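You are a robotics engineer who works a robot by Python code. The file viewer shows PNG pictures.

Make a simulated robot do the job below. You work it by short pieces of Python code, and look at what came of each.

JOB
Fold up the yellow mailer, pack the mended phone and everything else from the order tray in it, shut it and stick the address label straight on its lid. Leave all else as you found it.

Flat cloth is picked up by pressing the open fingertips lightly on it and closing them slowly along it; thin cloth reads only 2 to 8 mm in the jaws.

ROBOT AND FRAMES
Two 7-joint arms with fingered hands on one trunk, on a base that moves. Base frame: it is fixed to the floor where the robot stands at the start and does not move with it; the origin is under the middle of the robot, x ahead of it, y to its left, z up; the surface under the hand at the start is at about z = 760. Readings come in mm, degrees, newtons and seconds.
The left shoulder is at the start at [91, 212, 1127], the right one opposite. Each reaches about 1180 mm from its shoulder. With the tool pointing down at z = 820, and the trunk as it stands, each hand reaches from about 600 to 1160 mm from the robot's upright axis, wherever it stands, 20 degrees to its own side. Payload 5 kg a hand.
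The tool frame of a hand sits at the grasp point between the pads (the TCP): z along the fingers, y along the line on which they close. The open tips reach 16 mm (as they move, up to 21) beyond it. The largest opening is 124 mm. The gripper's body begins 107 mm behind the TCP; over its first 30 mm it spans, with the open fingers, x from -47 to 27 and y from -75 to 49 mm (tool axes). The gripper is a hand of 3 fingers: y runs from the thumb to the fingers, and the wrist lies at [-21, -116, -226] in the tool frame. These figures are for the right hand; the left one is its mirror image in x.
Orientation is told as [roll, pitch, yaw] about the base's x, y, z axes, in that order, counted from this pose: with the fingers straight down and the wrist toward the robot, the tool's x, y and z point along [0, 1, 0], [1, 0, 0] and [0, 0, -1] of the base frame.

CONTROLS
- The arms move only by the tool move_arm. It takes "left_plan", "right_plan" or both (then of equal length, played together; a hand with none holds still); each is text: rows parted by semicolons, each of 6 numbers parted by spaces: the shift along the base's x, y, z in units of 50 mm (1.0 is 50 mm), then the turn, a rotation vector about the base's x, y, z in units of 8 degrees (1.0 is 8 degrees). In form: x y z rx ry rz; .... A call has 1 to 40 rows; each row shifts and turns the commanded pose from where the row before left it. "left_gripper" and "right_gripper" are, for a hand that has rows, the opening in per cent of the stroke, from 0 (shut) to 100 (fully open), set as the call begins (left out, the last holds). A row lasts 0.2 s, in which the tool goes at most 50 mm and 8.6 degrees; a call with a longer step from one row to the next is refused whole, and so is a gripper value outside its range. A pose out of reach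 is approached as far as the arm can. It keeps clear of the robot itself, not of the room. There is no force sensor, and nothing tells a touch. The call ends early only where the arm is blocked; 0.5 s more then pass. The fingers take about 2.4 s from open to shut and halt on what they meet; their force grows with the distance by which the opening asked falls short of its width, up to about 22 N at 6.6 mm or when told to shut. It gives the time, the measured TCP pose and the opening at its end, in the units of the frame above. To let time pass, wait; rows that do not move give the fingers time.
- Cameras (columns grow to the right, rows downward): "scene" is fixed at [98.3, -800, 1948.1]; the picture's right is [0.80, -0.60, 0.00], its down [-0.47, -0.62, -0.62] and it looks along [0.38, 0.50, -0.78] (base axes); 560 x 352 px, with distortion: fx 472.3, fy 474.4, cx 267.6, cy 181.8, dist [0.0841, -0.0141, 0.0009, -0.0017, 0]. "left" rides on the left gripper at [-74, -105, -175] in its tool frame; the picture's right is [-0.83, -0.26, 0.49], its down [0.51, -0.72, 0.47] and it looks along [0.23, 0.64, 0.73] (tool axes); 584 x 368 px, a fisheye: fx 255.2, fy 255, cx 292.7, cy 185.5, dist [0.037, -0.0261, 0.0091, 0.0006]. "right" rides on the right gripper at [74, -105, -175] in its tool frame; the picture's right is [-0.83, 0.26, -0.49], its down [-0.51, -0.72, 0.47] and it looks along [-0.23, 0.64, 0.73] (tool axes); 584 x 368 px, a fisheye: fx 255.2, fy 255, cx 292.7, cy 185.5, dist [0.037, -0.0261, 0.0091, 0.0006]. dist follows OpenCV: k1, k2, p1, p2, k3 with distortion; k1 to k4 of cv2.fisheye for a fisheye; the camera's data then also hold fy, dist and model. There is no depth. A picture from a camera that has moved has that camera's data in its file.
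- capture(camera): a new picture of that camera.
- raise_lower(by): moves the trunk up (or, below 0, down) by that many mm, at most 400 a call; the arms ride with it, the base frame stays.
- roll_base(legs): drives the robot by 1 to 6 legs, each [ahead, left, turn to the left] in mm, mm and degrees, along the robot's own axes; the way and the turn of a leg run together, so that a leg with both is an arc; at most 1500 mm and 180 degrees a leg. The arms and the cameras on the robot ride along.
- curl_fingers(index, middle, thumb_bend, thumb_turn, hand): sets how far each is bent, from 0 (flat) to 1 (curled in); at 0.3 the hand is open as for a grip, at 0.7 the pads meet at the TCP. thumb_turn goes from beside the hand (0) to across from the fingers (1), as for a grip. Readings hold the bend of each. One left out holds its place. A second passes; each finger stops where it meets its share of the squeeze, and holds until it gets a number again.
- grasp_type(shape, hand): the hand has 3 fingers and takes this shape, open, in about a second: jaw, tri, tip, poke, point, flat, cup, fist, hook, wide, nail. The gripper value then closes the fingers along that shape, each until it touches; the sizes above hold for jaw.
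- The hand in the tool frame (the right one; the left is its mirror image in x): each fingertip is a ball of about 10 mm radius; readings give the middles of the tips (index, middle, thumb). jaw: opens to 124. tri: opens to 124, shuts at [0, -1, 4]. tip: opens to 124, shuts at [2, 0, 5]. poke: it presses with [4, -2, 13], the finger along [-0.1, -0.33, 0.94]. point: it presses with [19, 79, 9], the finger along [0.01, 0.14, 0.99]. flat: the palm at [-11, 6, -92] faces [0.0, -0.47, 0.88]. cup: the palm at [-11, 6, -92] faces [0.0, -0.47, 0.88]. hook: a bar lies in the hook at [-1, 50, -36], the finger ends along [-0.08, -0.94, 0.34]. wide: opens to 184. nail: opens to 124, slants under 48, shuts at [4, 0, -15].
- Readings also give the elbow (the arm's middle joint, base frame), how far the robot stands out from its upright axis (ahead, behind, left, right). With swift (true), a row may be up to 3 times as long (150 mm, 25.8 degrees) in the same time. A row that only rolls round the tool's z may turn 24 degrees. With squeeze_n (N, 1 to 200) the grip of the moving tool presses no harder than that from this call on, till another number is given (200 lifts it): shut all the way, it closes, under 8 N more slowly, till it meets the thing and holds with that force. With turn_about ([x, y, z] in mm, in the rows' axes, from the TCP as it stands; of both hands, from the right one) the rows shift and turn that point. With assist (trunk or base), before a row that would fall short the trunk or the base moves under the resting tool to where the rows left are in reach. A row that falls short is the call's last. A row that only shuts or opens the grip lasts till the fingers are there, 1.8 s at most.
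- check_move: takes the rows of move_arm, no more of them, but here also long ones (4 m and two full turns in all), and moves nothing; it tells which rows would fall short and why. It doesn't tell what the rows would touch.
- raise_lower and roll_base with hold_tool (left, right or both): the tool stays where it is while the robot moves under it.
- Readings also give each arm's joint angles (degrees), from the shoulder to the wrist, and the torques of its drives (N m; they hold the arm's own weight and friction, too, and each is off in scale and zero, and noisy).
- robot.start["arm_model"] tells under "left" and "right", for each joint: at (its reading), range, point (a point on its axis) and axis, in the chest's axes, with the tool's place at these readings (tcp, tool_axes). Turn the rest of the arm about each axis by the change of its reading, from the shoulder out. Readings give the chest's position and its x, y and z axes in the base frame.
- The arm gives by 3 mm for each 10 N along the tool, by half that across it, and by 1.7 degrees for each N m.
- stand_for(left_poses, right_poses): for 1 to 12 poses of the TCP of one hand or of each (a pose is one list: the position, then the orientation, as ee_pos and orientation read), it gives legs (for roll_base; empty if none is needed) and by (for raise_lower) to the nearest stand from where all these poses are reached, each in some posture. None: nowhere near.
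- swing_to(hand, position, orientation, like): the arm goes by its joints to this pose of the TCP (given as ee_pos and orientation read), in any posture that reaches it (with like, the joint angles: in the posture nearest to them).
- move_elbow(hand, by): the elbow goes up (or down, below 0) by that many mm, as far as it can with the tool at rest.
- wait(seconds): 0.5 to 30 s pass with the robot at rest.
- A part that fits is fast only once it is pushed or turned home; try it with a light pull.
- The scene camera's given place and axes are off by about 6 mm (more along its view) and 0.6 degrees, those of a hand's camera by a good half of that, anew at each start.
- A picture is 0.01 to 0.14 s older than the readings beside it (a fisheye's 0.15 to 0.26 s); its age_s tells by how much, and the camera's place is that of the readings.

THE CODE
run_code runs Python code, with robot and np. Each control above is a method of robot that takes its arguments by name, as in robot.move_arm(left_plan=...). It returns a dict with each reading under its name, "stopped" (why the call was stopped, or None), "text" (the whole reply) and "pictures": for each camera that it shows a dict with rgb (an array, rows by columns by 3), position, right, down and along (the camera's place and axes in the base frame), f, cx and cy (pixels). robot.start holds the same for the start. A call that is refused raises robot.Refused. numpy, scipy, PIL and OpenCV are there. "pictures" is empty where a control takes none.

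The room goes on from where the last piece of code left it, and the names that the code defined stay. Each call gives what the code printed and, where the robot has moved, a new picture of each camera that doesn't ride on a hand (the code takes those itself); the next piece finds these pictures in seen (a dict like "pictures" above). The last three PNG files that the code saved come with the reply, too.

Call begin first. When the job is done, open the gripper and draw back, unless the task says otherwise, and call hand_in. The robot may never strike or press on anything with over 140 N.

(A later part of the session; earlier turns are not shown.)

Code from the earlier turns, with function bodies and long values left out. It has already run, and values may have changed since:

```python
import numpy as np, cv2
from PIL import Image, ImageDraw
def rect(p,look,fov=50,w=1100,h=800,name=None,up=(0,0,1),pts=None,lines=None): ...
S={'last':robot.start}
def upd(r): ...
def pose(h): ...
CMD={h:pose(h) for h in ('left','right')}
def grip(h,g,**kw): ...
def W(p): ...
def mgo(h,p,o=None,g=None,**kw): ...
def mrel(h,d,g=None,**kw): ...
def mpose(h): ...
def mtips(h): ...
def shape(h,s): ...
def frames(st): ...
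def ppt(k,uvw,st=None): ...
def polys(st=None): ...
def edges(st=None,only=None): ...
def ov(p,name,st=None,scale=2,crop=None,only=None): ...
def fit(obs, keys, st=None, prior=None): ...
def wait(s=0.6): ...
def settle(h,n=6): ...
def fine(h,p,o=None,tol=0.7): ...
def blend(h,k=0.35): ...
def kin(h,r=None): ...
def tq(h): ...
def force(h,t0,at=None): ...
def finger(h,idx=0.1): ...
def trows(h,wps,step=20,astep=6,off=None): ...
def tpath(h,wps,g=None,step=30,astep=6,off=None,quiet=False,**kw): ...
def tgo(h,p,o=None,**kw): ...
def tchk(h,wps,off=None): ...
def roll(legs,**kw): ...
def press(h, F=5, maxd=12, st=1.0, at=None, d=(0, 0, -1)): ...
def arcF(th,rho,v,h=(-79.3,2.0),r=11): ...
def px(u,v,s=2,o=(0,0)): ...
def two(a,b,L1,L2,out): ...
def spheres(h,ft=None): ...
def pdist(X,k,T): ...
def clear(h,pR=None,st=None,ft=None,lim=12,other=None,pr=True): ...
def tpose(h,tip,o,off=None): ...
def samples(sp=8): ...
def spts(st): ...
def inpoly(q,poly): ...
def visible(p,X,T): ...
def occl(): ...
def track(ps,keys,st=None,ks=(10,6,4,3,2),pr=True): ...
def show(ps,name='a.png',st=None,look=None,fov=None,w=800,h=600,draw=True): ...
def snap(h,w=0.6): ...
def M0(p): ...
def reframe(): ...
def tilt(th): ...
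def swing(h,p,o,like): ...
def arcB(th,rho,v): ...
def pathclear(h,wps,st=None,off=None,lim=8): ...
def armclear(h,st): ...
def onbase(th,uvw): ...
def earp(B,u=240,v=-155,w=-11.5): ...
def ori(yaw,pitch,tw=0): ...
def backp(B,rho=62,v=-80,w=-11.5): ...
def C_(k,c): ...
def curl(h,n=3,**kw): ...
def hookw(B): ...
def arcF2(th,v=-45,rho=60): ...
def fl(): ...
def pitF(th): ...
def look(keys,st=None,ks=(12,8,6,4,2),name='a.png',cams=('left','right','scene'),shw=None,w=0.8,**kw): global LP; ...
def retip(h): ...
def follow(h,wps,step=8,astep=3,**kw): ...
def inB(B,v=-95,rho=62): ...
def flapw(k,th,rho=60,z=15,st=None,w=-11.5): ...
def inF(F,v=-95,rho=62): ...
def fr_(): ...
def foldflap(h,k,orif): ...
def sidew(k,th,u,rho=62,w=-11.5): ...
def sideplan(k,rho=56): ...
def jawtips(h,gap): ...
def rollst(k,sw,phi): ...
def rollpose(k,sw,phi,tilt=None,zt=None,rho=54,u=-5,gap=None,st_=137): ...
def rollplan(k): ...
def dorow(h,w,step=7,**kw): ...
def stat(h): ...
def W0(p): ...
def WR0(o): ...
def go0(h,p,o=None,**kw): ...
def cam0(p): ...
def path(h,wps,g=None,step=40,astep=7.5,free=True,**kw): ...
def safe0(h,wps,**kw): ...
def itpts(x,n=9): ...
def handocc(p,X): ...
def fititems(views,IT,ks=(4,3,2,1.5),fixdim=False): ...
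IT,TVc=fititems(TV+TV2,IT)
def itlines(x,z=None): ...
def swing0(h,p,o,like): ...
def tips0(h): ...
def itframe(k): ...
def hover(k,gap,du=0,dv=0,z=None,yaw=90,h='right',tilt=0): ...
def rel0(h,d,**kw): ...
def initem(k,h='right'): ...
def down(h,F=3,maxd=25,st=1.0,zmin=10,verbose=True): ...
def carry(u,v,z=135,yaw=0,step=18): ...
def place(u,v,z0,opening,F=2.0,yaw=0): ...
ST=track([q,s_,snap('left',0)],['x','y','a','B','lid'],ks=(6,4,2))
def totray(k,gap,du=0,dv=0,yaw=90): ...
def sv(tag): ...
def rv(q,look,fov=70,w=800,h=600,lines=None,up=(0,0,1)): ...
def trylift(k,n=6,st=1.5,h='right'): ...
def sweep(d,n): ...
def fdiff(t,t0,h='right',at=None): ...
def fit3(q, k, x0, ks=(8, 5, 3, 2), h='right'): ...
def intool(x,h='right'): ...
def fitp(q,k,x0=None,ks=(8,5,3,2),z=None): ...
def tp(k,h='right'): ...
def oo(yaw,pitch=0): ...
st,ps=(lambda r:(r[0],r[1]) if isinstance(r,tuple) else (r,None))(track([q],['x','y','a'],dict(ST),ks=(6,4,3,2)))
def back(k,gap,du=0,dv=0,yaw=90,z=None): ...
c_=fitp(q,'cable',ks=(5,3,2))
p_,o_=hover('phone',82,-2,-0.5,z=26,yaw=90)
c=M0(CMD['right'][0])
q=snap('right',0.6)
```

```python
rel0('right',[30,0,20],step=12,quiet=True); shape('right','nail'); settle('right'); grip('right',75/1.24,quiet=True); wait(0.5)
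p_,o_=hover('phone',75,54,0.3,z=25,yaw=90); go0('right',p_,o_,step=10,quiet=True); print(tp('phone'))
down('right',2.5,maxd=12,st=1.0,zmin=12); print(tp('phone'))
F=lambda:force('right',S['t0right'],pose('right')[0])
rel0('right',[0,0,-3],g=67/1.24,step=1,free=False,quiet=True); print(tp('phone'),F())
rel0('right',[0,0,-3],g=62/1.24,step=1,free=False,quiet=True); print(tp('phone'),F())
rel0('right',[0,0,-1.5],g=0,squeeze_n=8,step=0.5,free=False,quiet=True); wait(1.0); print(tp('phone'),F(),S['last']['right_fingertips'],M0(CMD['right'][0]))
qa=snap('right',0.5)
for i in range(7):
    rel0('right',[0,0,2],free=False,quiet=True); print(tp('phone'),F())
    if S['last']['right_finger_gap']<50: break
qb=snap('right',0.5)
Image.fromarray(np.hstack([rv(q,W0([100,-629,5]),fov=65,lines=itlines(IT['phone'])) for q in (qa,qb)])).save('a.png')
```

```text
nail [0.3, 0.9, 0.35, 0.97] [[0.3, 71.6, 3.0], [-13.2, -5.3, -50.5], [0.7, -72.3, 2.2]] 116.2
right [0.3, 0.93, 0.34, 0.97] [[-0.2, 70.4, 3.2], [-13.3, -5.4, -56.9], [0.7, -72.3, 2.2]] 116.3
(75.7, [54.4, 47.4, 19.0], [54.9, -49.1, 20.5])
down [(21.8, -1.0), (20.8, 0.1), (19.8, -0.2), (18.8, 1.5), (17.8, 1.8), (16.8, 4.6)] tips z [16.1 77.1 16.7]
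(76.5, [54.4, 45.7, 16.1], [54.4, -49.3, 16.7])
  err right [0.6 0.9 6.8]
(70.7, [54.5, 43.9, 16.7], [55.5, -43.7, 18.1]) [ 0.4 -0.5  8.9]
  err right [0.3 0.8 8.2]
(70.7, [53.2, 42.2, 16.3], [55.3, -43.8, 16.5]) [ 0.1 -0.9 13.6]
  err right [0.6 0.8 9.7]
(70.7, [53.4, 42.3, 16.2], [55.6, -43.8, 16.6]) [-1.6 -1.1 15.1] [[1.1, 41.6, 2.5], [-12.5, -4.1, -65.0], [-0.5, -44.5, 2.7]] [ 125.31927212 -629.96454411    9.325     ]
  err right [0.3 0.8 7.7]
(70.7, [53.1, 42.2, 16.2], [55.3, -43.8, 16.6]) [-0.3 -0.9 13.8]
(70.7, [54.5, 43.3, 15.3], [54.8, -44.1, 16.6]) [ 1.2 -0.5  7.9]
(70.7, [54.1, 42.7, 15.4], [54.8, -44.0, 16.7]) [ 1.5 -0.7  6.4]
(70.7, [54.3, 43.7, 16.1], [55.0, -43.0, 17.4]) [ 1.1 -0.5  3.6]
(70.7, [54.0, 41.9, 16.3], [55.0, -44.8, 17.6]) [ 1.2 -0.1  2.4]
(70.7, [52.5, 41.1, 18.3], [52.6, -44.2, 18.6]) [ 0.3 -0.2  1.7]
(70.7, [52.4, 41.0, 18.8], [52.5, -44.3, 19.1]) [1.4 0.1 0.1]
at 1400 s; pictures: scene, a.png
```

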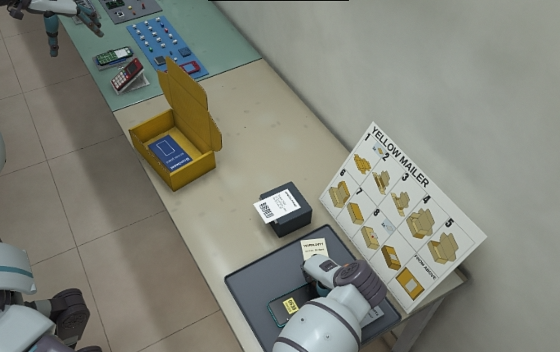

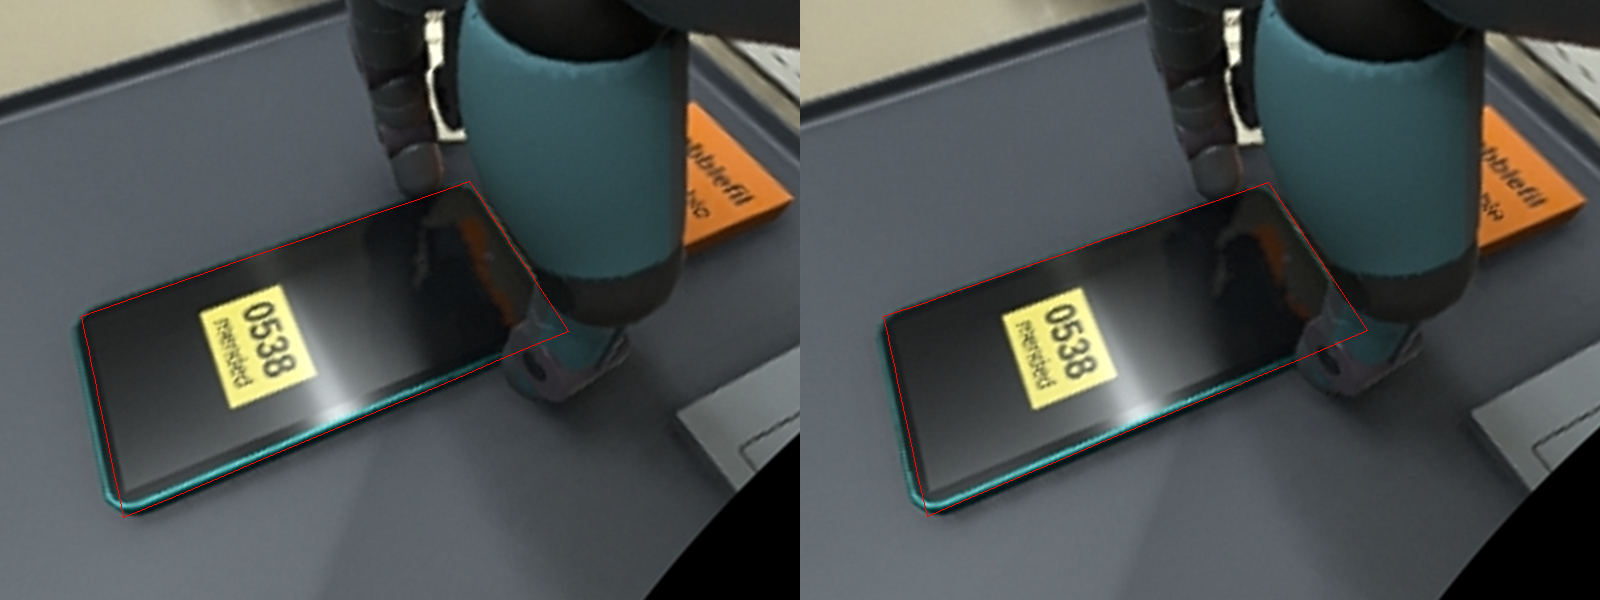

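```python
for i in range(2):
    rel0('right',[0,0,1.5],free=False,quiet=True); print(tp('phone'),F())
qb=snap('right',0.5); print(fit3(qb,'phone',[70,-629,10,0,0,0])[0])
grip('right',76/1.24,quiet=True,squeeze_n=22); rel0('right',[0,0,14],step=7,quiet=True); grip('right',61/1.24,quiet=True); wait(0.8)
q=snap('right',0.5); IT['phone']=fitp(q,'phone',ks=(4,3,2)); print(IT['phone'],S['last']['right_fingertips'])
p_,o_=hover('phone',61,54,0.0,z=22,yaw=90); go0('right',p_,o_,step=8,quiet=True); print(tp('phone'))
down('right',5,maxd=14,st=1.0,zmin=8); print(tp('phone'),S['last']['right_fingertips'])
rel0('right',[0,0,-1.5],g=0,squeeze_n=8,step=0.5,free=False,quiet=True); wait(1.0); print(tp('phone'),F(),S['last']['right_fingertips'],M0(CMD['right'][0]))
qa=snap('right',0.5)
for i in range(6):
    rel0('right',[0,0,2],free=False,quiet=True); print(tp('phone'),F())
    if S['last']['right_finger_gap']<50: break
qb=snap('right',0.5)
Image.fromarray(np.hstack([rv(q,W0([100,-629,5]),fov=65,lines=itlines(IT['phone'])) for q in (qa,qb)])).save('a.png')
```

```text
(70.7, [52.6, 39.5, 21.9], [51.9, -41.3, 22.8]) [ 0.8 -0.3  0.4]
(70.7, [54.3, 37.9, 22.2], [53.3, -41.3, 22.5]) [-0.3 -0.3  0.2]
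[ 6.860e+01 -6.279e+02  1.020e+01 -4.000e-01  3.000e-01  4.000e-01]
[68.8, -628.8, 0.3, 150.2, 73.5, 9.8] [[1.0, 39.8, -4.4], [-13.1, -3.4, -57.1], [1.1, -40.7, -4.8]]
(60.8, [54.0, 39.7, 25.3], [53.9, -40.8, 25.5])
down [(18.6, -0.3), (17.6, 0.5), (16.6, 0.1), (15.6, 2.5), (14.6, 3.2), (13.6, 3.9), (12.6, 5.5)] tips z [20.6 73.3 21.1]
(61.0, [54.2, 42.4, 20.6], [55.1, -41.0, 21.1]) [[0.3, 41.0, -4.5], [-13.1, -3.4, -57.1], [-0.8, -42.4, -4.8]]
(59.4, [53.7, 40.8, 21.4], [53.9, -38.3, 23.3]) [-0.3  0.6  6.8] [[1.6, 40.1, -5.4], [-12.1, -3.0, -70.8], [1.4, -39.0, -7.9]] [ 123.15125174 -628.54139822   11.08      ]
(59.3, [52.2, 41.4, 21.1], [52.4, -37.7, 23.0]) [1.8 1.3 3.1]
(59.3, [51.5, 41.1, 22.1], [51.7, -38.0, 24.4]) [0.8 0.8 1.2]
(59.7, [53.1, 40.3, 23.4], [53.3, -38.8, 25.7]) [ 0.8  0.6 -1.3]
(59.7, [53.7, 39.6, 25.5], [54.1, -39.5, 27.8]) [ 0.5  0.3 -0.9]
(59.7, [52.9, 41.0, 27.0], [53.2, -38.2, 29.3]) [ 0.5 -0.  -1.5]
(59.7, [55.1, 41.0, 27.8], [54.4, -38.2, 31.4]) [ 0.4  0.2 -1. ]
at 1418 s; pictures: scene, a.png
```

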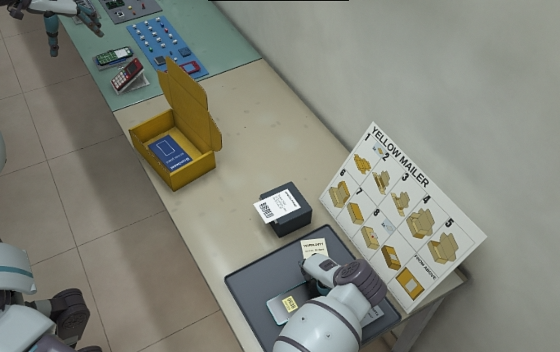

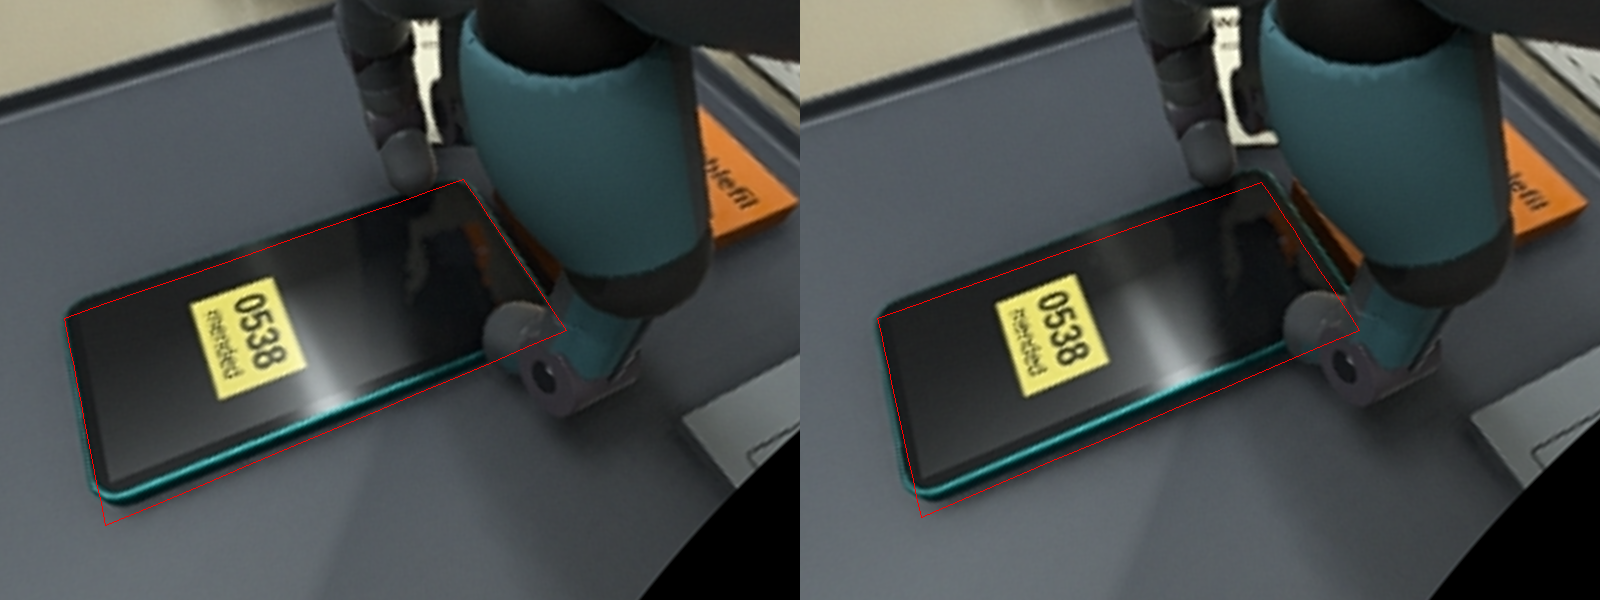

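```python
c=M0(CMD['right'][0]); print(c)
path('right',[(W0([c[0]-0.5,c[1],32]),WR0(oo(0.3,-6)))],step=3,astep=2,free=False,quiet=True); print(tp('phone'))
if S['last']['right_finger_gap']>55:
    path('right',[(W0([c[0]+30,c[1]+0.5,33.5]),WR0(oo(0.3,-7.5))),(W0([c[0]+70,c[1]+1,34]),WR0(oo(0.3,-8)))],step=7,astep=2,free=False,quiet=True); print(tp('phone'))
    rel0('right',[0,0,-2],free=False,quiet=True)
q=snap('right',0.5); xb,ln=fit3(q,'phone',[140,-628,20,0,-7.5,0.3]); print(xb)
rect(q,W0([150,-627,15]),fov=75,name='a.png',lines=ln)
```

```text
[ 123.15125174 -628.54139822   23.08      ]
(59.7, [52.9, 41.4, 37.6], [51.7, -37.8, 41.4])
(59.6, [123.4, 39.9, 38.5], [122.5, -37.7, 40.9])
[ 1.397e+02 -6.262e+02  2.190e+01 -1.800e+00 -6.000e+00  2.000e-01]
at 1423 s; pictures: scene, a.png
```

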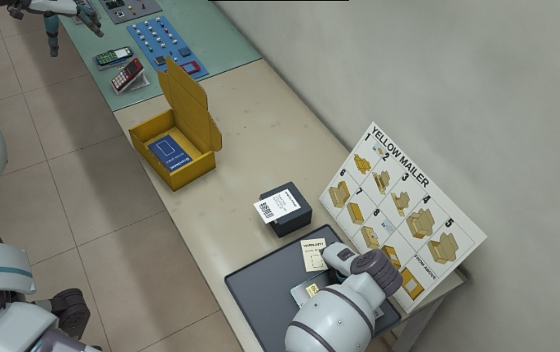

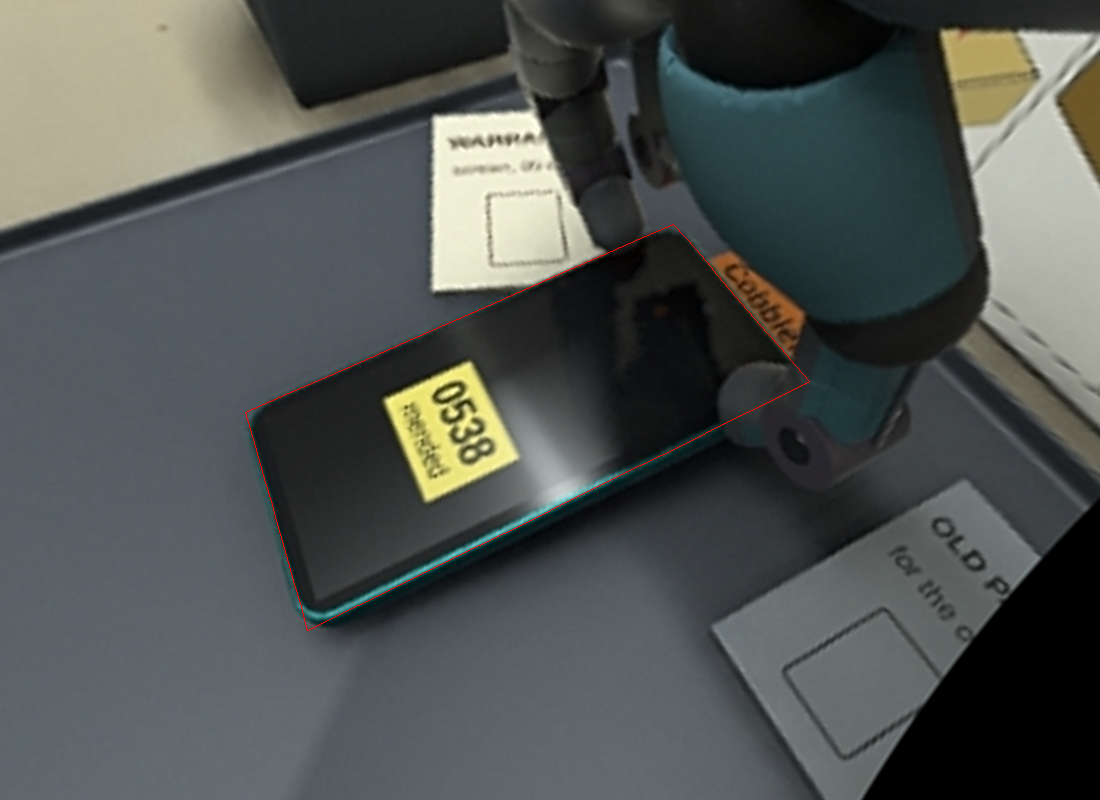

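```python
grip('right',72/1.24,quiet=True,squeeze_n=22); wait(0.6); rel0('right',[-50,0,25],step=10,quiet=True)
shape('right','jaw'); settle('right'); grip('right',81/1.24,quiet=True)
q=snap('right',0.6); xb,ln=fit3(q,'phone',[139.7,-626.5,20,0,-7.3,0.3],ks=(5,3,2)); print(xb)
IT['phone'][5]=20; n_=fitp(q,'phone',[139.7,-626.5,0.3],ks=(4,2)); print(n_)
rect(q,W0([150,-627,15]),fov=75,name='a.png',lines=ln)
```

```text
jaw [0.32, 0.37, 0.33, 0.98] [[7.8, 68.3, 5.5], [-14.6, 59.5, 5.0], [0.8, -68.9, 2.8]] 113.1
right [0.31, 0.3, 0.34, 0.97] [[7.8, 68.5, 5.4], [-16.2, 72.5, 4.4], [0.1, -71.6, 1.7]] 116.1
[ 140.1 -622.5   21.4   -0.8   -3.9    3. ]
[139.8, -621.6, 5.2, 150.2, 73.5, 20]
at 1432 s; pictures: scene, a.png
```

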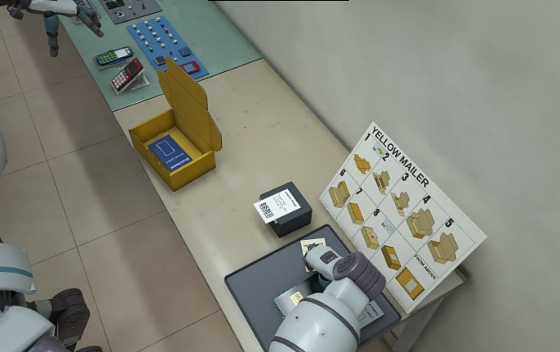

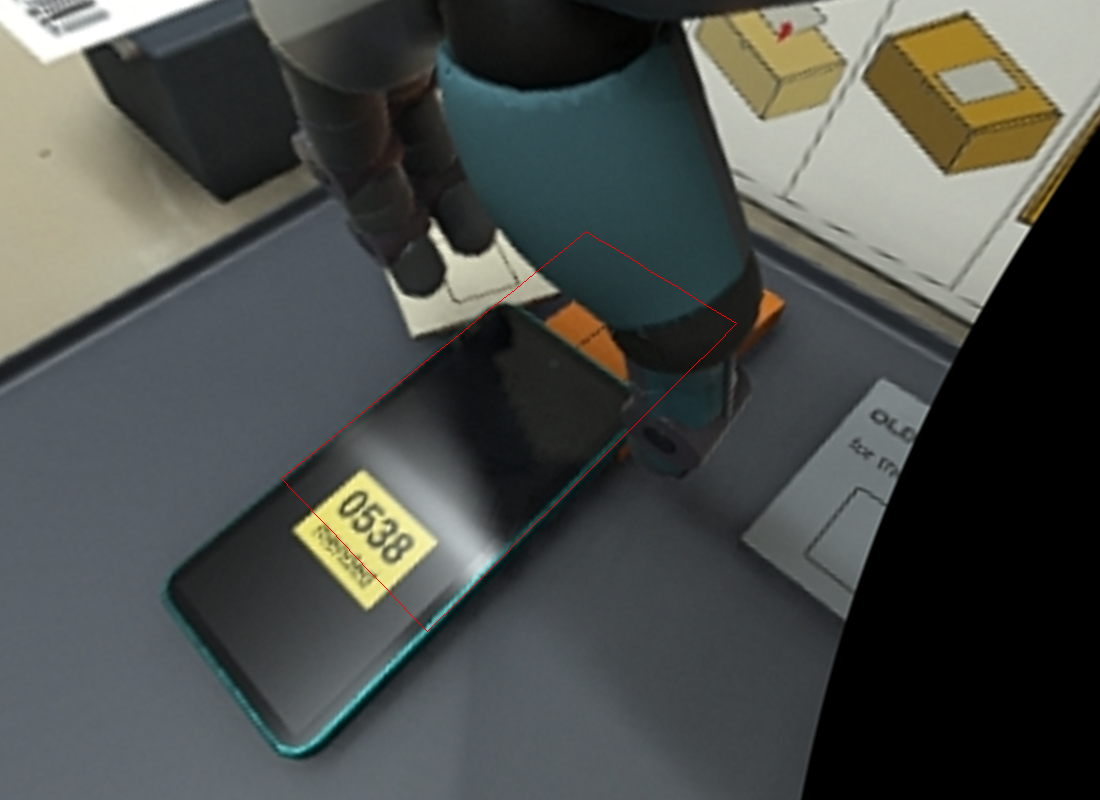

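```python
xb,ln=fit3(q,'phone',[92,-625,16.5,0,-4.9,3],ks=(8,5,3,2)); print(xb)
IT['phone']=[xb[0],xb[1],xb[5],150.2,73.5,16.5]
go0('right',[xb[0]-2,xb[1],45],oo(xb[5],-4.9),step=12,quiet=True)
q=snap('right',0.6); xb,ln=fit3(q,'phone',[xb[0],xb[1],16.5,0,-4.9,xb[5]],ks=(5,3,2)); print(xb); n_=fitp(q,'phone',ks=(4,2)); print(n_)
rect(q,W0([100,-627,15]),fov=75,name='a.png',lines=ln)
```

```text
[ 9.280e+01 -6.244e+02  1.650e+01 -3.000e-01 -5.200e+00  2.800e+00]
[ 9.340e+01 -6.242e+02  1.870e+01 -6.000e-01 -4.600e+00  3.100e+00]
[93.3, -623.7, 4.1, 150.2, 73.5, 16.5]
at 1434 s; pictures: scene, a.png
```

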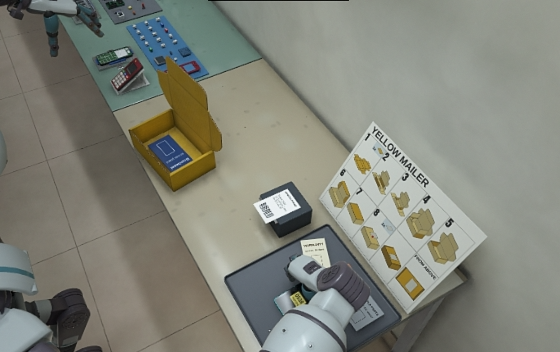

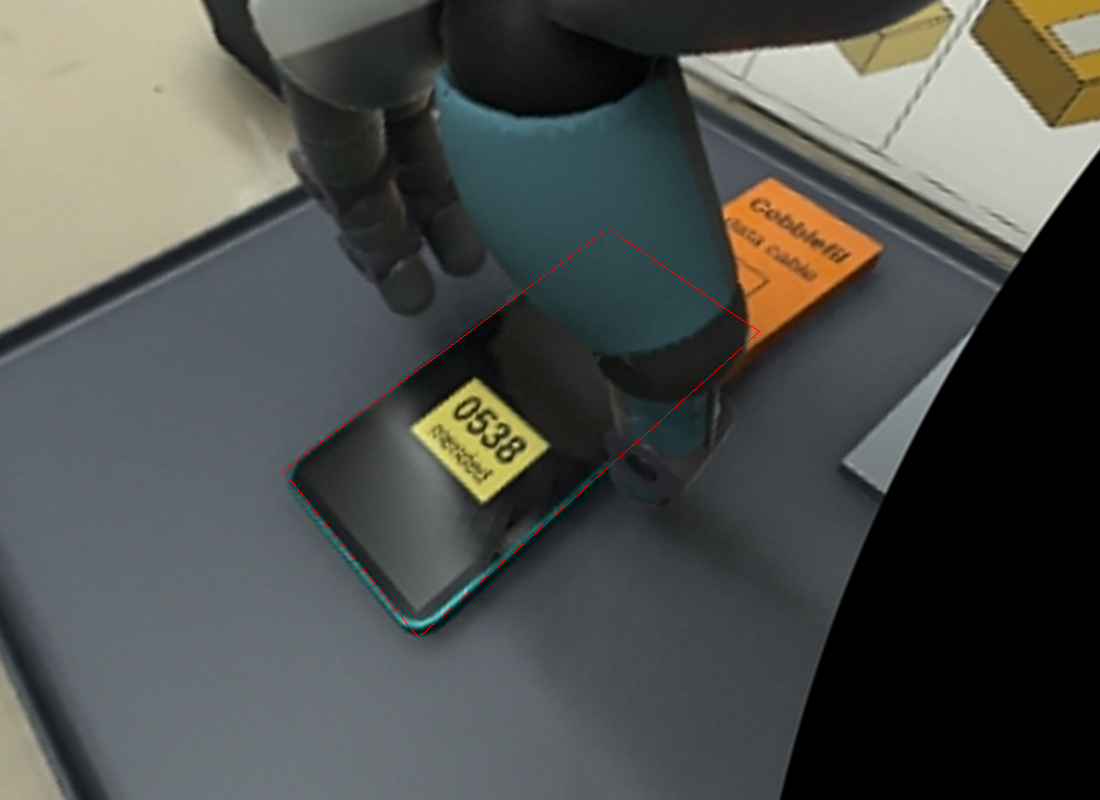

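```python
IT['phone']=[93.3,-624.3,3.1,150.2,73.5,16.5]
go0('right',[91.5,-624.5,26],oo(3.1,-4.6),step=8,quiet=True)
down('right',2,maxd=12,st=0.8,zmin=12); print(initem('phone'))
grip('right',0,quiet=True,squeeze_n=12); wait(1.0); print(S['last']['right_finger_gap'],initem('phone'))
z0=M0(CMD['right'][0])[2]
path('right',[(W0([92,-624.5,z0+5]),WR0(oo(3.1,-5.5))),(W0([137,-626,z0+7]),WR0(oo(1,-7.5)))],step=5,astep=2,free=False,quiet=True); print(S['last']['right_finger_gap'],tips0('right'))
q=snap('right',0.5); xb,ln=fit3(q,'phone',[139,-626,23,0,-7.5,1],ks=(6,4,3,2)); print(xb,intool(xb))
rect(q,W0([140,-627,15]),fov=75,name='a.png',lines=ln)
```

```text
down [(23.3, -0.0), (22.5, -0.1), (21.7, -0.4), (20.9, 0.3), (20.1, 1.7), (19.3, 2.3)] tips z [16.  16.6 17.1]
[[-10.0, 51.0, 16.0], [14.2, 50.1, 16.6], [-1.1, -51.9, 17.1]]
68.1 [[-10.6, 44.9, 15.1], [12.7, 45.9, 18.1], [-2.8, -44.5, 17.7]]
67.7 [[ 127.9 -581.2   22. ]
 [ 150.6 -579.4   25.7]
 [ 137.9 -670.5   25. ]]
[ 140.7 -626.3   24.8   -1.2   -7.3    1. ] (array([-4.4, -1.8,  3.5]), array([-0.01,  0.02, -1.  ]))
at 1445 s; pictures: scene, a.png
```

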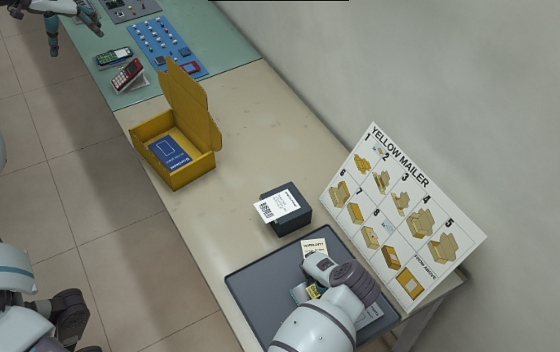

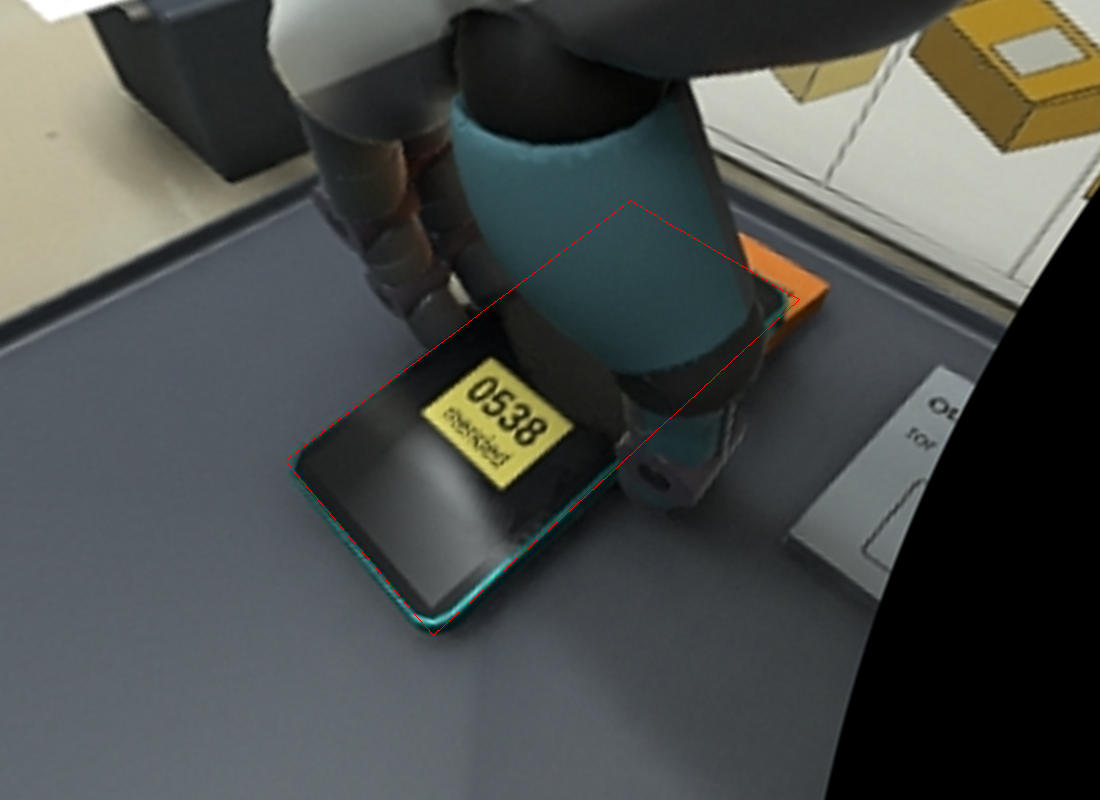

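```python
down('right',1.2,maxd=5,st=0.8,zmin=12); print(tips0('right'))
grip('right',80/1.24,quiet=True,squeeze_n=22); wait(0.6)
rel0('right',[1.5,0,0],free=False,quiet=True)
down('right',1.2,maxd=8,st=0.7,zmin=12); print(tips0('right'))
rel0('right',[0,0,1.0],free=False,quiet=True)
grip('right',0,quiet=True,squeeze_n=13); wait(1.0); print(S['last']['right_finger_gap'],tips0('right'))
c=M0(CMD['right'][0])
path('right',[(W0(c+[0,0,8]),WR0(oo(1,-7.5))),(W0(c+[0,0,14]),WR0(oo(1,0)))],step=3,astep=2,free=False,quiet=True); print(S['last']['right_finger_gap'],S['last']['right_fingertips'])
q=snap('right',0.5); x1,ln=fit3(q,'phone',[140.5,-626,35,0,0,1],ks=(6,4,3,2)); print(x1,intool(x1))
wait(8); print(S['last']['right_finger_gap'],S['last']['right_fingertips'])
q=snap('right',0.5); x2,ln=fit3(q,'phone',x1,ks=(4,3,2)); print(x2,intool(x2))
rect(q,W0([140,-627,25]),fov=75,name='a.png',lines=ln)
```

```text
down [(23.9, -0.5), (23.1, 0.4), (22.3, 0.9), (21.5, 2.7)] tips z [18.9 22.7 22.4]
[[ 128.9 -583.2   18.9]
 [ 151.6 -581.4   22.7]
 [ 138.8 -672.8   22.4]]
down [(19.4, 2.1)] tips z [16.1 18.6 18.2]
[[ 129.  -575.9   16.1]
 [ 152.5 -575.1   18.6]
 [ 138.1 -677.4   18.2]]
67.5 [[ 128.3 -582.1   15.3]
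 [ 152.6 -581.5   19. ]
 [ 138.7 -671.9   17.7]]
67.3 [[8.5, 42.4, 4.6], [-15.7, 43.3, 4.9], [0.1, -47.5, 4.3]]
[ 1.398e+02 -6.262e+02  3.320e+01  4.000e-01 -2.000e+00  3.000e-01] (array([-1.2, -1.5,  2.8]), array([ 0.03, -0.01, -1.  ]))
67.3 [[8.5, 42.4, 4.6], [-15.7, 43.3, 4.9], [0.1, -47.5, 4.3]]
[ 1.397e+02 -6.263e+02  3.330e+01  4.000e-01 -2.000e+00  3.000e-01] (array([-1.1, -1.5,  2.8]), array([ 0.03, -0.01, -1.  ]))
at 1465 s; pictures: scene, a.png
```

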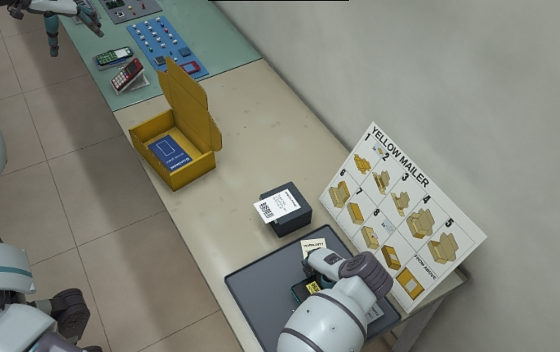

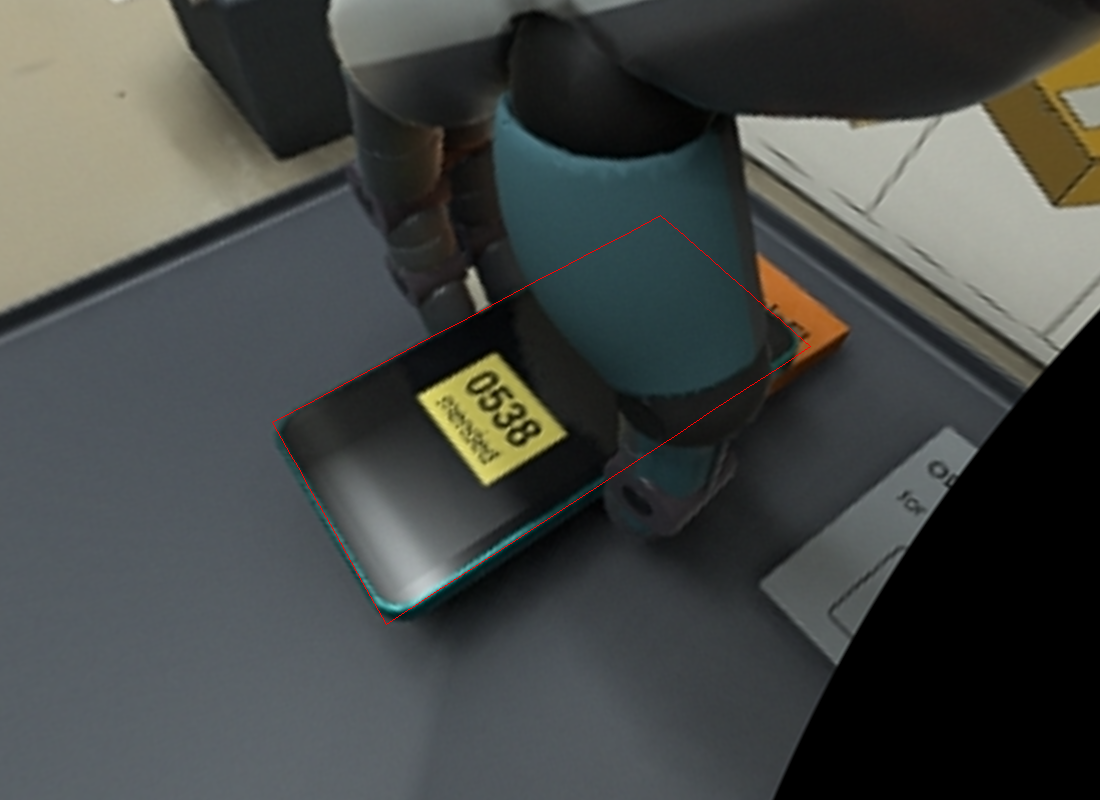

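```python
robot_r=upd(robot.move_arm(right_plan='0 0 0.2 0 0 0.6; 0 0 -0.2 0 0 -0.6; 0 0.2 0.2 0 0 -0.6; 0 -0.2 -0.2 0 0 0.6; 0 0 0 0 0 0'))
q=snap('right',0.6); x3,ln=fit3(q,'phone',x2,ks=(4,3,2)); print(intool(x3),S['last']['right_finger_gap'],S['last']['right_fingertips'])
if abs(S['last']['right_finger_gap']-67.3)<1.5 and np.linalg.norm(intool(x3)[0]-intool(x2)[0])<2.5:
    carry(-7,1,z=130,yaw=0,step=15)
    q=snap('right',0.6); track([q],['x','y','a'],dict(ST),ks=(6,4,3,2)); rect(q,W([0,0,60]),fov=80,name='a.png'); print(S['last']['right_fingertips'])
```

```text
(array([-3.2,  0.9,  1.8]), array([ 0.03, -0.02, -1.  ])) 67.3 [[8.2, 41.9, 5.0], [-14.5, 43.2, 5.5], [0.1, -47.5, 4.3]]
every row is in reach
right fingertips at the last pose, as now bent (base frame): [[515.0, 218.0, 884.0], [517.0, 195.0, 884.0], [427.0, 206.0, 886.0]]
t=1480.2 stop=None | r [471.6, 207.9, 889.2] [0.1, 0.2, 2.1] gap 67.0
gap 67.0
{'x': -1.8, 'y': -1.0, 'a': -0.1} med 0.26
[[8.5, 41.7, 5.1], [-14.5, 43.2, 5.5], [0.1, -46.9, 3.8]]
at 1481 s; pictures: scene, a.png
```

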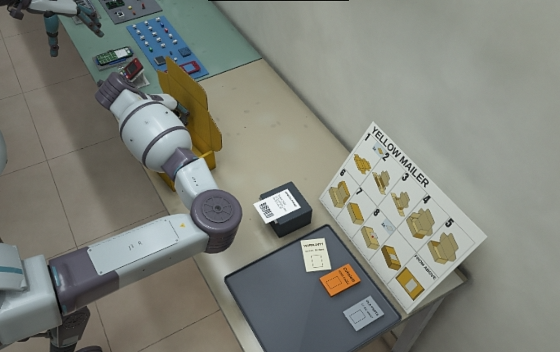

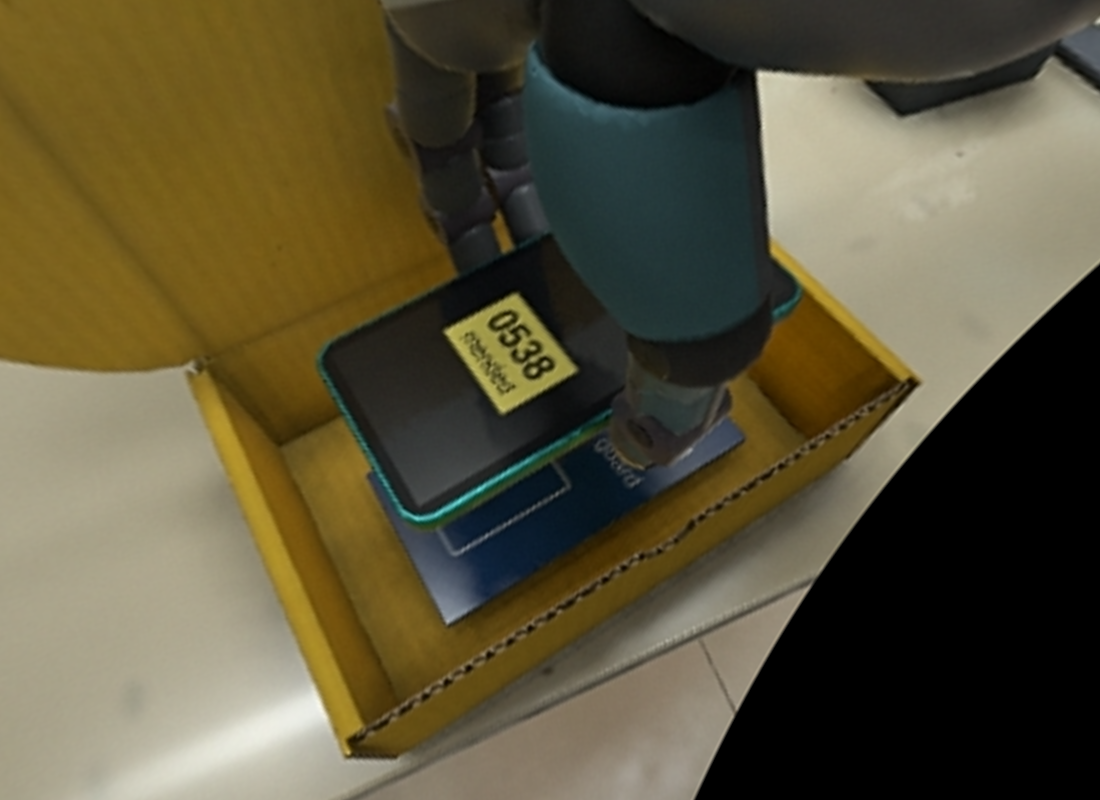

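```python
mgo('right',[-6,1,100],[0,0,0],step=10,quiet=True)
mgo('right',[-6,1,41],[0,0,0],step=8,quiet=True); print(S['last']['right_finger_gap'],mtips('right'))
down('right',3.5,maxd=14,st=1.0,zmin=26); print(mtips('right'))
grip('right',75/1.24,quiet=True,squeeze_n=22); wait(0.6); grip('right',82/1.24,quiet=True); wait(0.6); print('open',S['last']['right_finger_gap'])
mrel('right',[0,0,22],step=5,free=False,quiet=True); 
blend('right',0.7); mgo('right',[-10,0,135],step=15,quiet=True)
q=snap('right',0.6); track([q],['x','y','a'],dict(ST),ks=(6,4,3,2)); rect(q,W([0,0,20]),fov=70,name='a.png')
```

```text
67.4 [[ 36.3  10.7  37.5]
 [ 37.8 -12.3  37.1]
 [-52.3   2.4  39. ]]
down [(35.6, -0.7), (34.6, -0.4), (33.6, -0.1), (32.6, 0.5), (31.6, 2.0), (30.6, 3.0), (29.6, 4.7)] tips z [26.6 26.4 27.5]
[[ 34.1   7.5  26.6]
 [ 35.  -17.7  26.4]
 [-54.5  -0.6  27.5]]
open 81.1
{'x': -1.6, 'y': -0.8, 'a': -0.0} med 0.29
at 1497 s; pictures: scene, a.png
```

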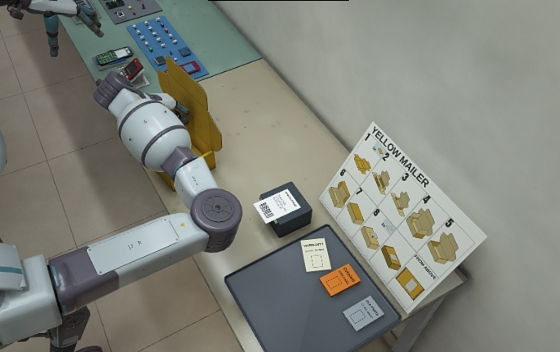

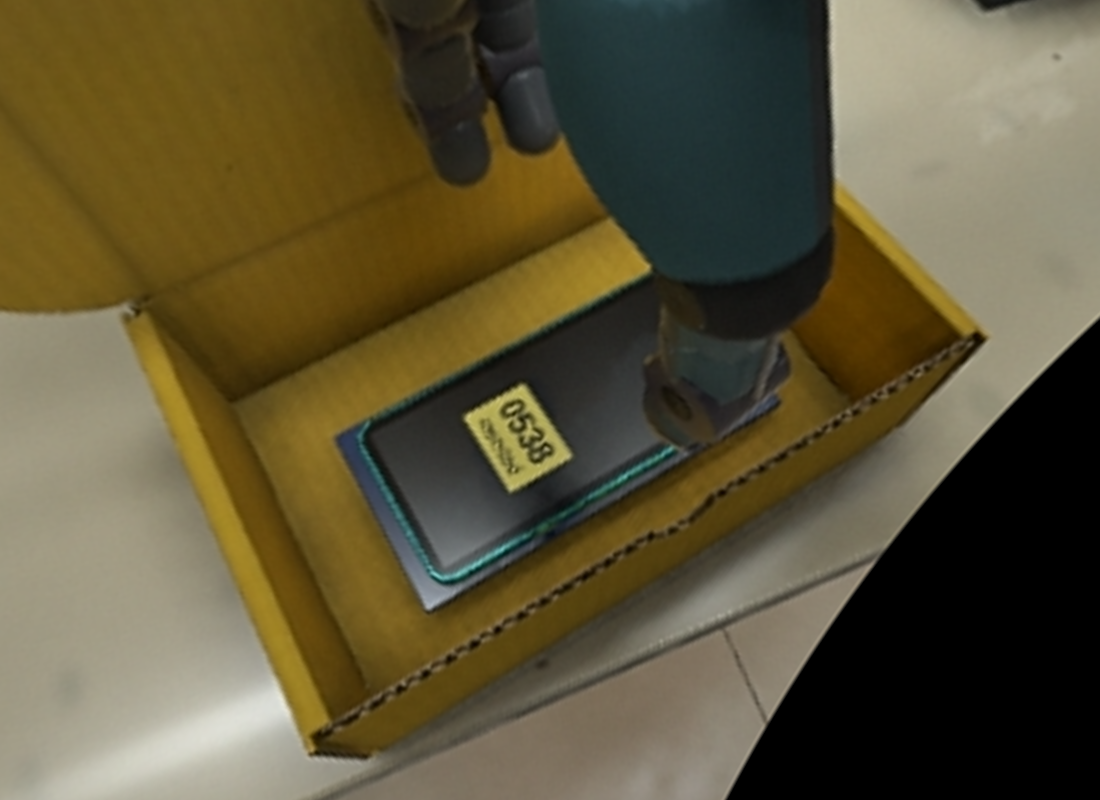

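```python
mgo('right',[-40,-130,150],[0,0,0],step=25,quiet=True)
shape('right','nail'); settle('right')
IT['warr'][5]=5.6
p_,o_=hover('warr',62,0,0,z=38,yaw=-90)
print(safe0('right',[([-10,-400,160],[0,0,0]),([p_[0]-30,p_[1]-10,130],o_),(p_,o_)],g=62/1.24,step=25,astep=6,quiet=True))
q=snap('right',0.6); n_=fitp(q,'warr',ks=(6,4,3,2)); print(IT['warr'],n_); IT['warr']=n_
rect(q,W0([186,-527,5]),fov=70,name='a.png',lines=itlines(n_)); print(tp('warr'))
```

```text
nail [0.3, 0.91, 0.3, 0.97] [[-0.2, 71.1, 3.6], [-13.2, -4.8, -52.5], [0.3, -72.0, 1.8]] 116.7
right [0.3, 0.93, 0.3, 0.97] [[-0.2, 71.1, 3.6], [-12.6, -3.6, -56.8], [-0.4, -72.9, 1.7]] 117.0
every row is in reach
right fingertips at the last pose, as now bent (base frame): [[671.0, -390.0, 794.0], [599.0, -363.0, 854.0], [546.0, -317.0, 794.0]]
True
[186.1, -527.3, 69.0, 101.5, 71.5, 5.6] [184.8, -530.3, 69.2, 101.5, 71.5, 5.6]
(61.8, [4.0, -39.7, 40.4], [3.0, 42.5, 42.0])
at 1507 s; pictures: scene, a.png
```

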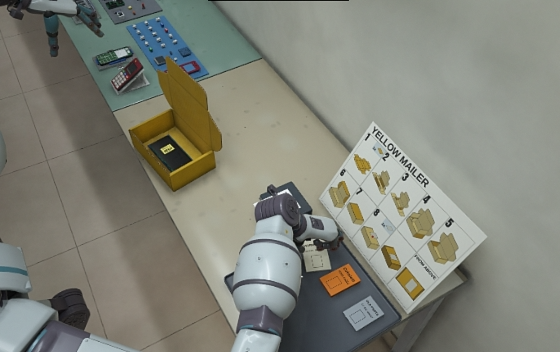

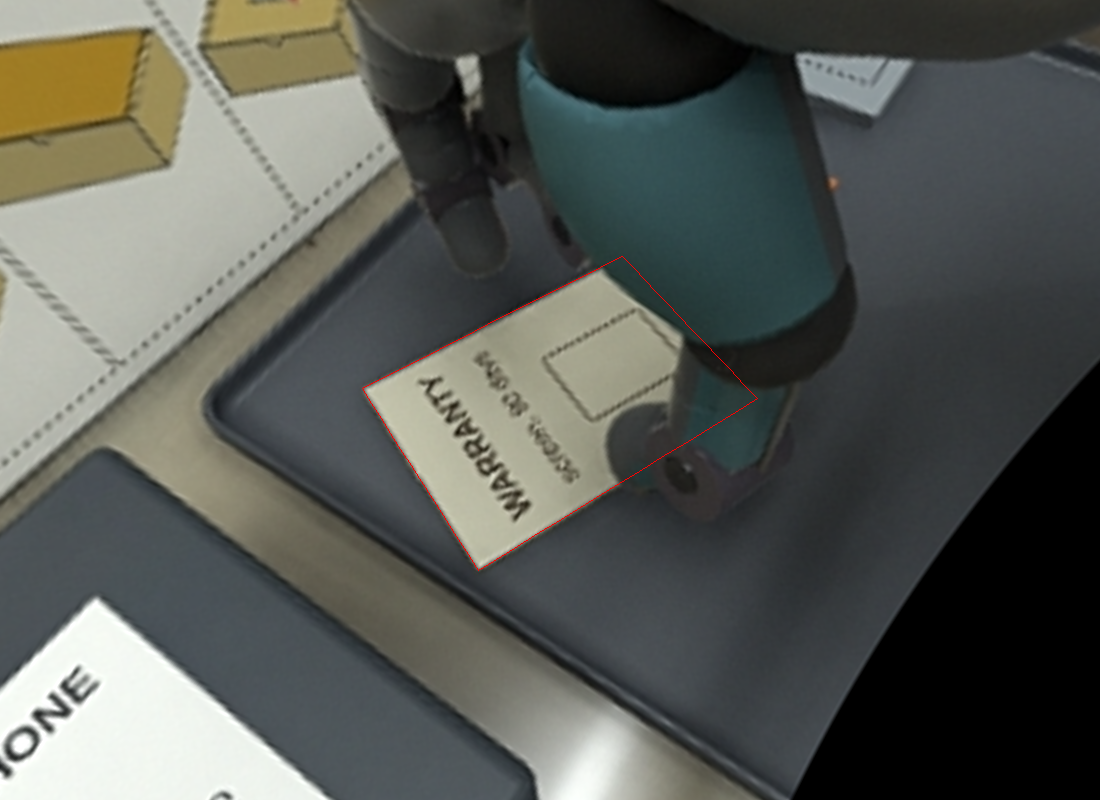

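```python
p_,o_=hover('warr',62,0,0,z=19,yaw=-90); go0('right',p_,o_,step=8,quiet=True); print(tp('warr'))
down('right',4.5,maxd=14,st=1.0,zmin=5); print(tp('warr'),S['last']['right_fingertips'])
rel0('right',[0,0,-2],g=0,squeeze_n=6,step=0.6,free=False,quiet=True); wait(1.0); print(tp('warr'),F(),S['last']['right_fingertips'],M0(CMD['right'][0]))
for i in range(7):
    rel0('right',[0,0,2],free=False,quiet=True); print(tp('warr'),F())
    if S['last']['right_finger_gap']<45: break
q=snap('right',0.5); x1,ln=fit3(q,'warr',[184.8,-530.3,13,0,0,69.2],ks=(6,4,3,2)); print(x1,intool(x1))
rect(q,W0([186,-527,5]),fov=60,name='a.png',lines=itlines(IT['warr']))
```

```text
(61.8, [1.4, -40.4, 21.7], [0.4, 41.8, 23.3])
down [(15.7, -0.3), (14.7, -0.5), (13.7, -0.2), (12.7, 1.0), (11.7, 1.6), (10.7, 2.4), (9.7, 5.5)] tips z [15.3 68.7 17. ]
(62.0, [2.1, -40.4, 15.3], [1.0, 40.9, 17.0]) [[1.2, 40.8, -3.5], [-12.9, -3.3, -56.8], [0.3, -40.5, -5.0]]
(55.2, [2.0, -39.3, 16.4], [2.6, 39.1, 17.1]) [ 0.3 -0.1 -0.4] [[1.6, 38.9, -8.9], [-13.1, -3.5, -71.1], [2.4, -39.5, -9.8]] [ 184.68419695 -530.20270101    7.685     ]
(55.2, [1.7, -38.9, 19.7], [2.4, 39.5, 20.4]) [ 1.1 -0.  -0.8]
(55.2, [1.6, -38.8, 21.9], [2.2, 39.6, 22.6]) [ 1.  -0.1 -0.3]
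(55.2, [2.0, -38.7, 23.5], [1.4, 39.2, 24.2]) [ 1.  -0.3 -0.8]
(55.2, [2.6, -37.9, 24.6], [2.1, 40.0, 25.3]) [ 1.  -0.1 -0.8]
(55.2, [1.6, -39.1, 28.2], [1.1, 38.8, 28.9]) [ 1.3 -0.2 -0.9]
(55.2, [3.2, -39.5, 28.7], [2.7, 38.4, 29.4]) [ 0.5  0.1 -0.3]
(55.2, [1.1, -38.8, 30.9], [0.6, 39.1, 31.6]) [ 1.1 -0.1 -0.8]
[ 187.3 -532.5   16.    -2.1    1.1   70. ] (array([-0.6,  3.1,  5.8]), array([ 0.02, -0.03, -1.  ]))
at 1519 s; pictures: scene, a.png
```

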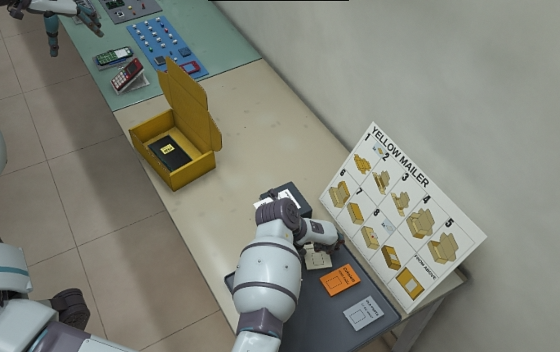

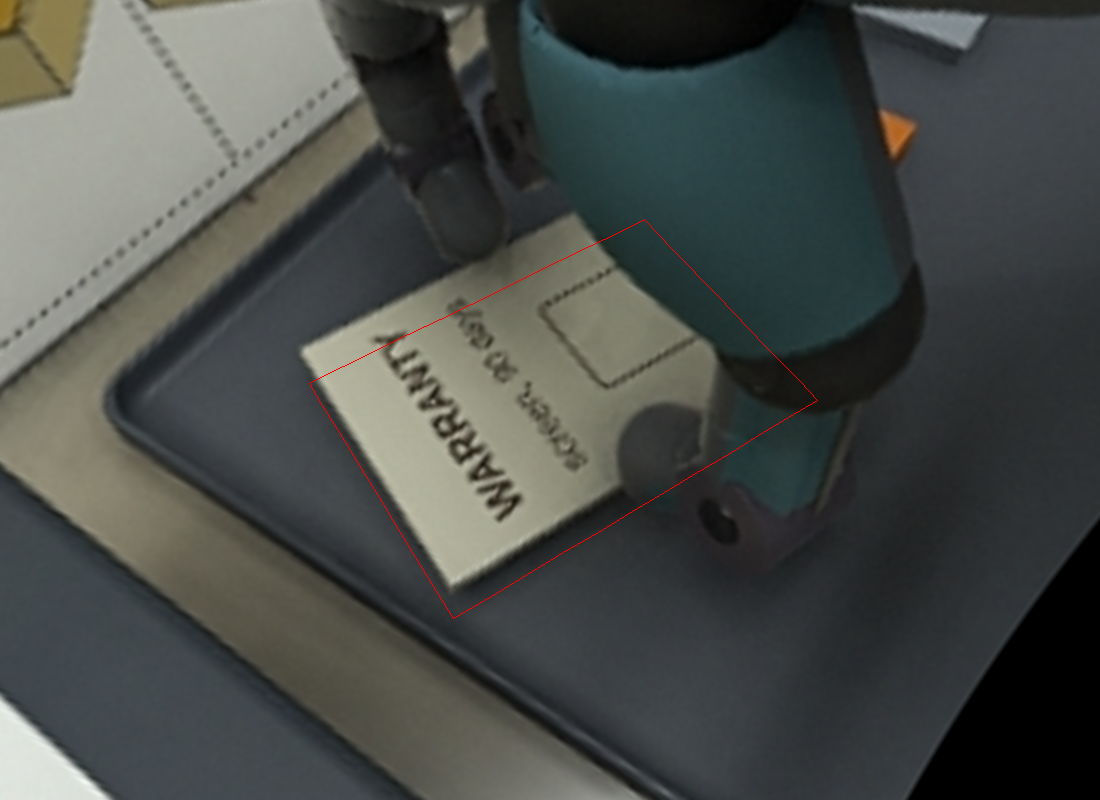

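```python
wait(6)
upd(robot.move_arm(right_plan='-0.2 0 0.2 0 0 0.6; 0.2 0 -0.2 0 0 -0.6; 0 -0.2 0.2 0 0 -0.6; 0 0.2 -0.2 0 0 0.6; -0.2 0 0.3 0 0 0; 0.2 0 -0.3 0 0 0; 0 0 0 0 0 0'))
wait(6)
q=snap('right',0.6); x3,ln=fit3(q,'warr',x1,ks=(4,3,2)); print(intool(x3),S['last']['right_finger_gap'],S['last']['right_fingertips'])
rect(q,W0([186,-527,5]),fov=60,name='a.png',lines=ln)
```

```text
(array([-2.5,  2.9,  5.9]), array([ 0.02, -0.03, -1.  ])) 55.2 [[1.6, 38.9, -8.9], [-13.1, -3.5, -71.1], [0.5, -38.8, -10.7]]
at 1533 s; pictures: scene, a.png
```

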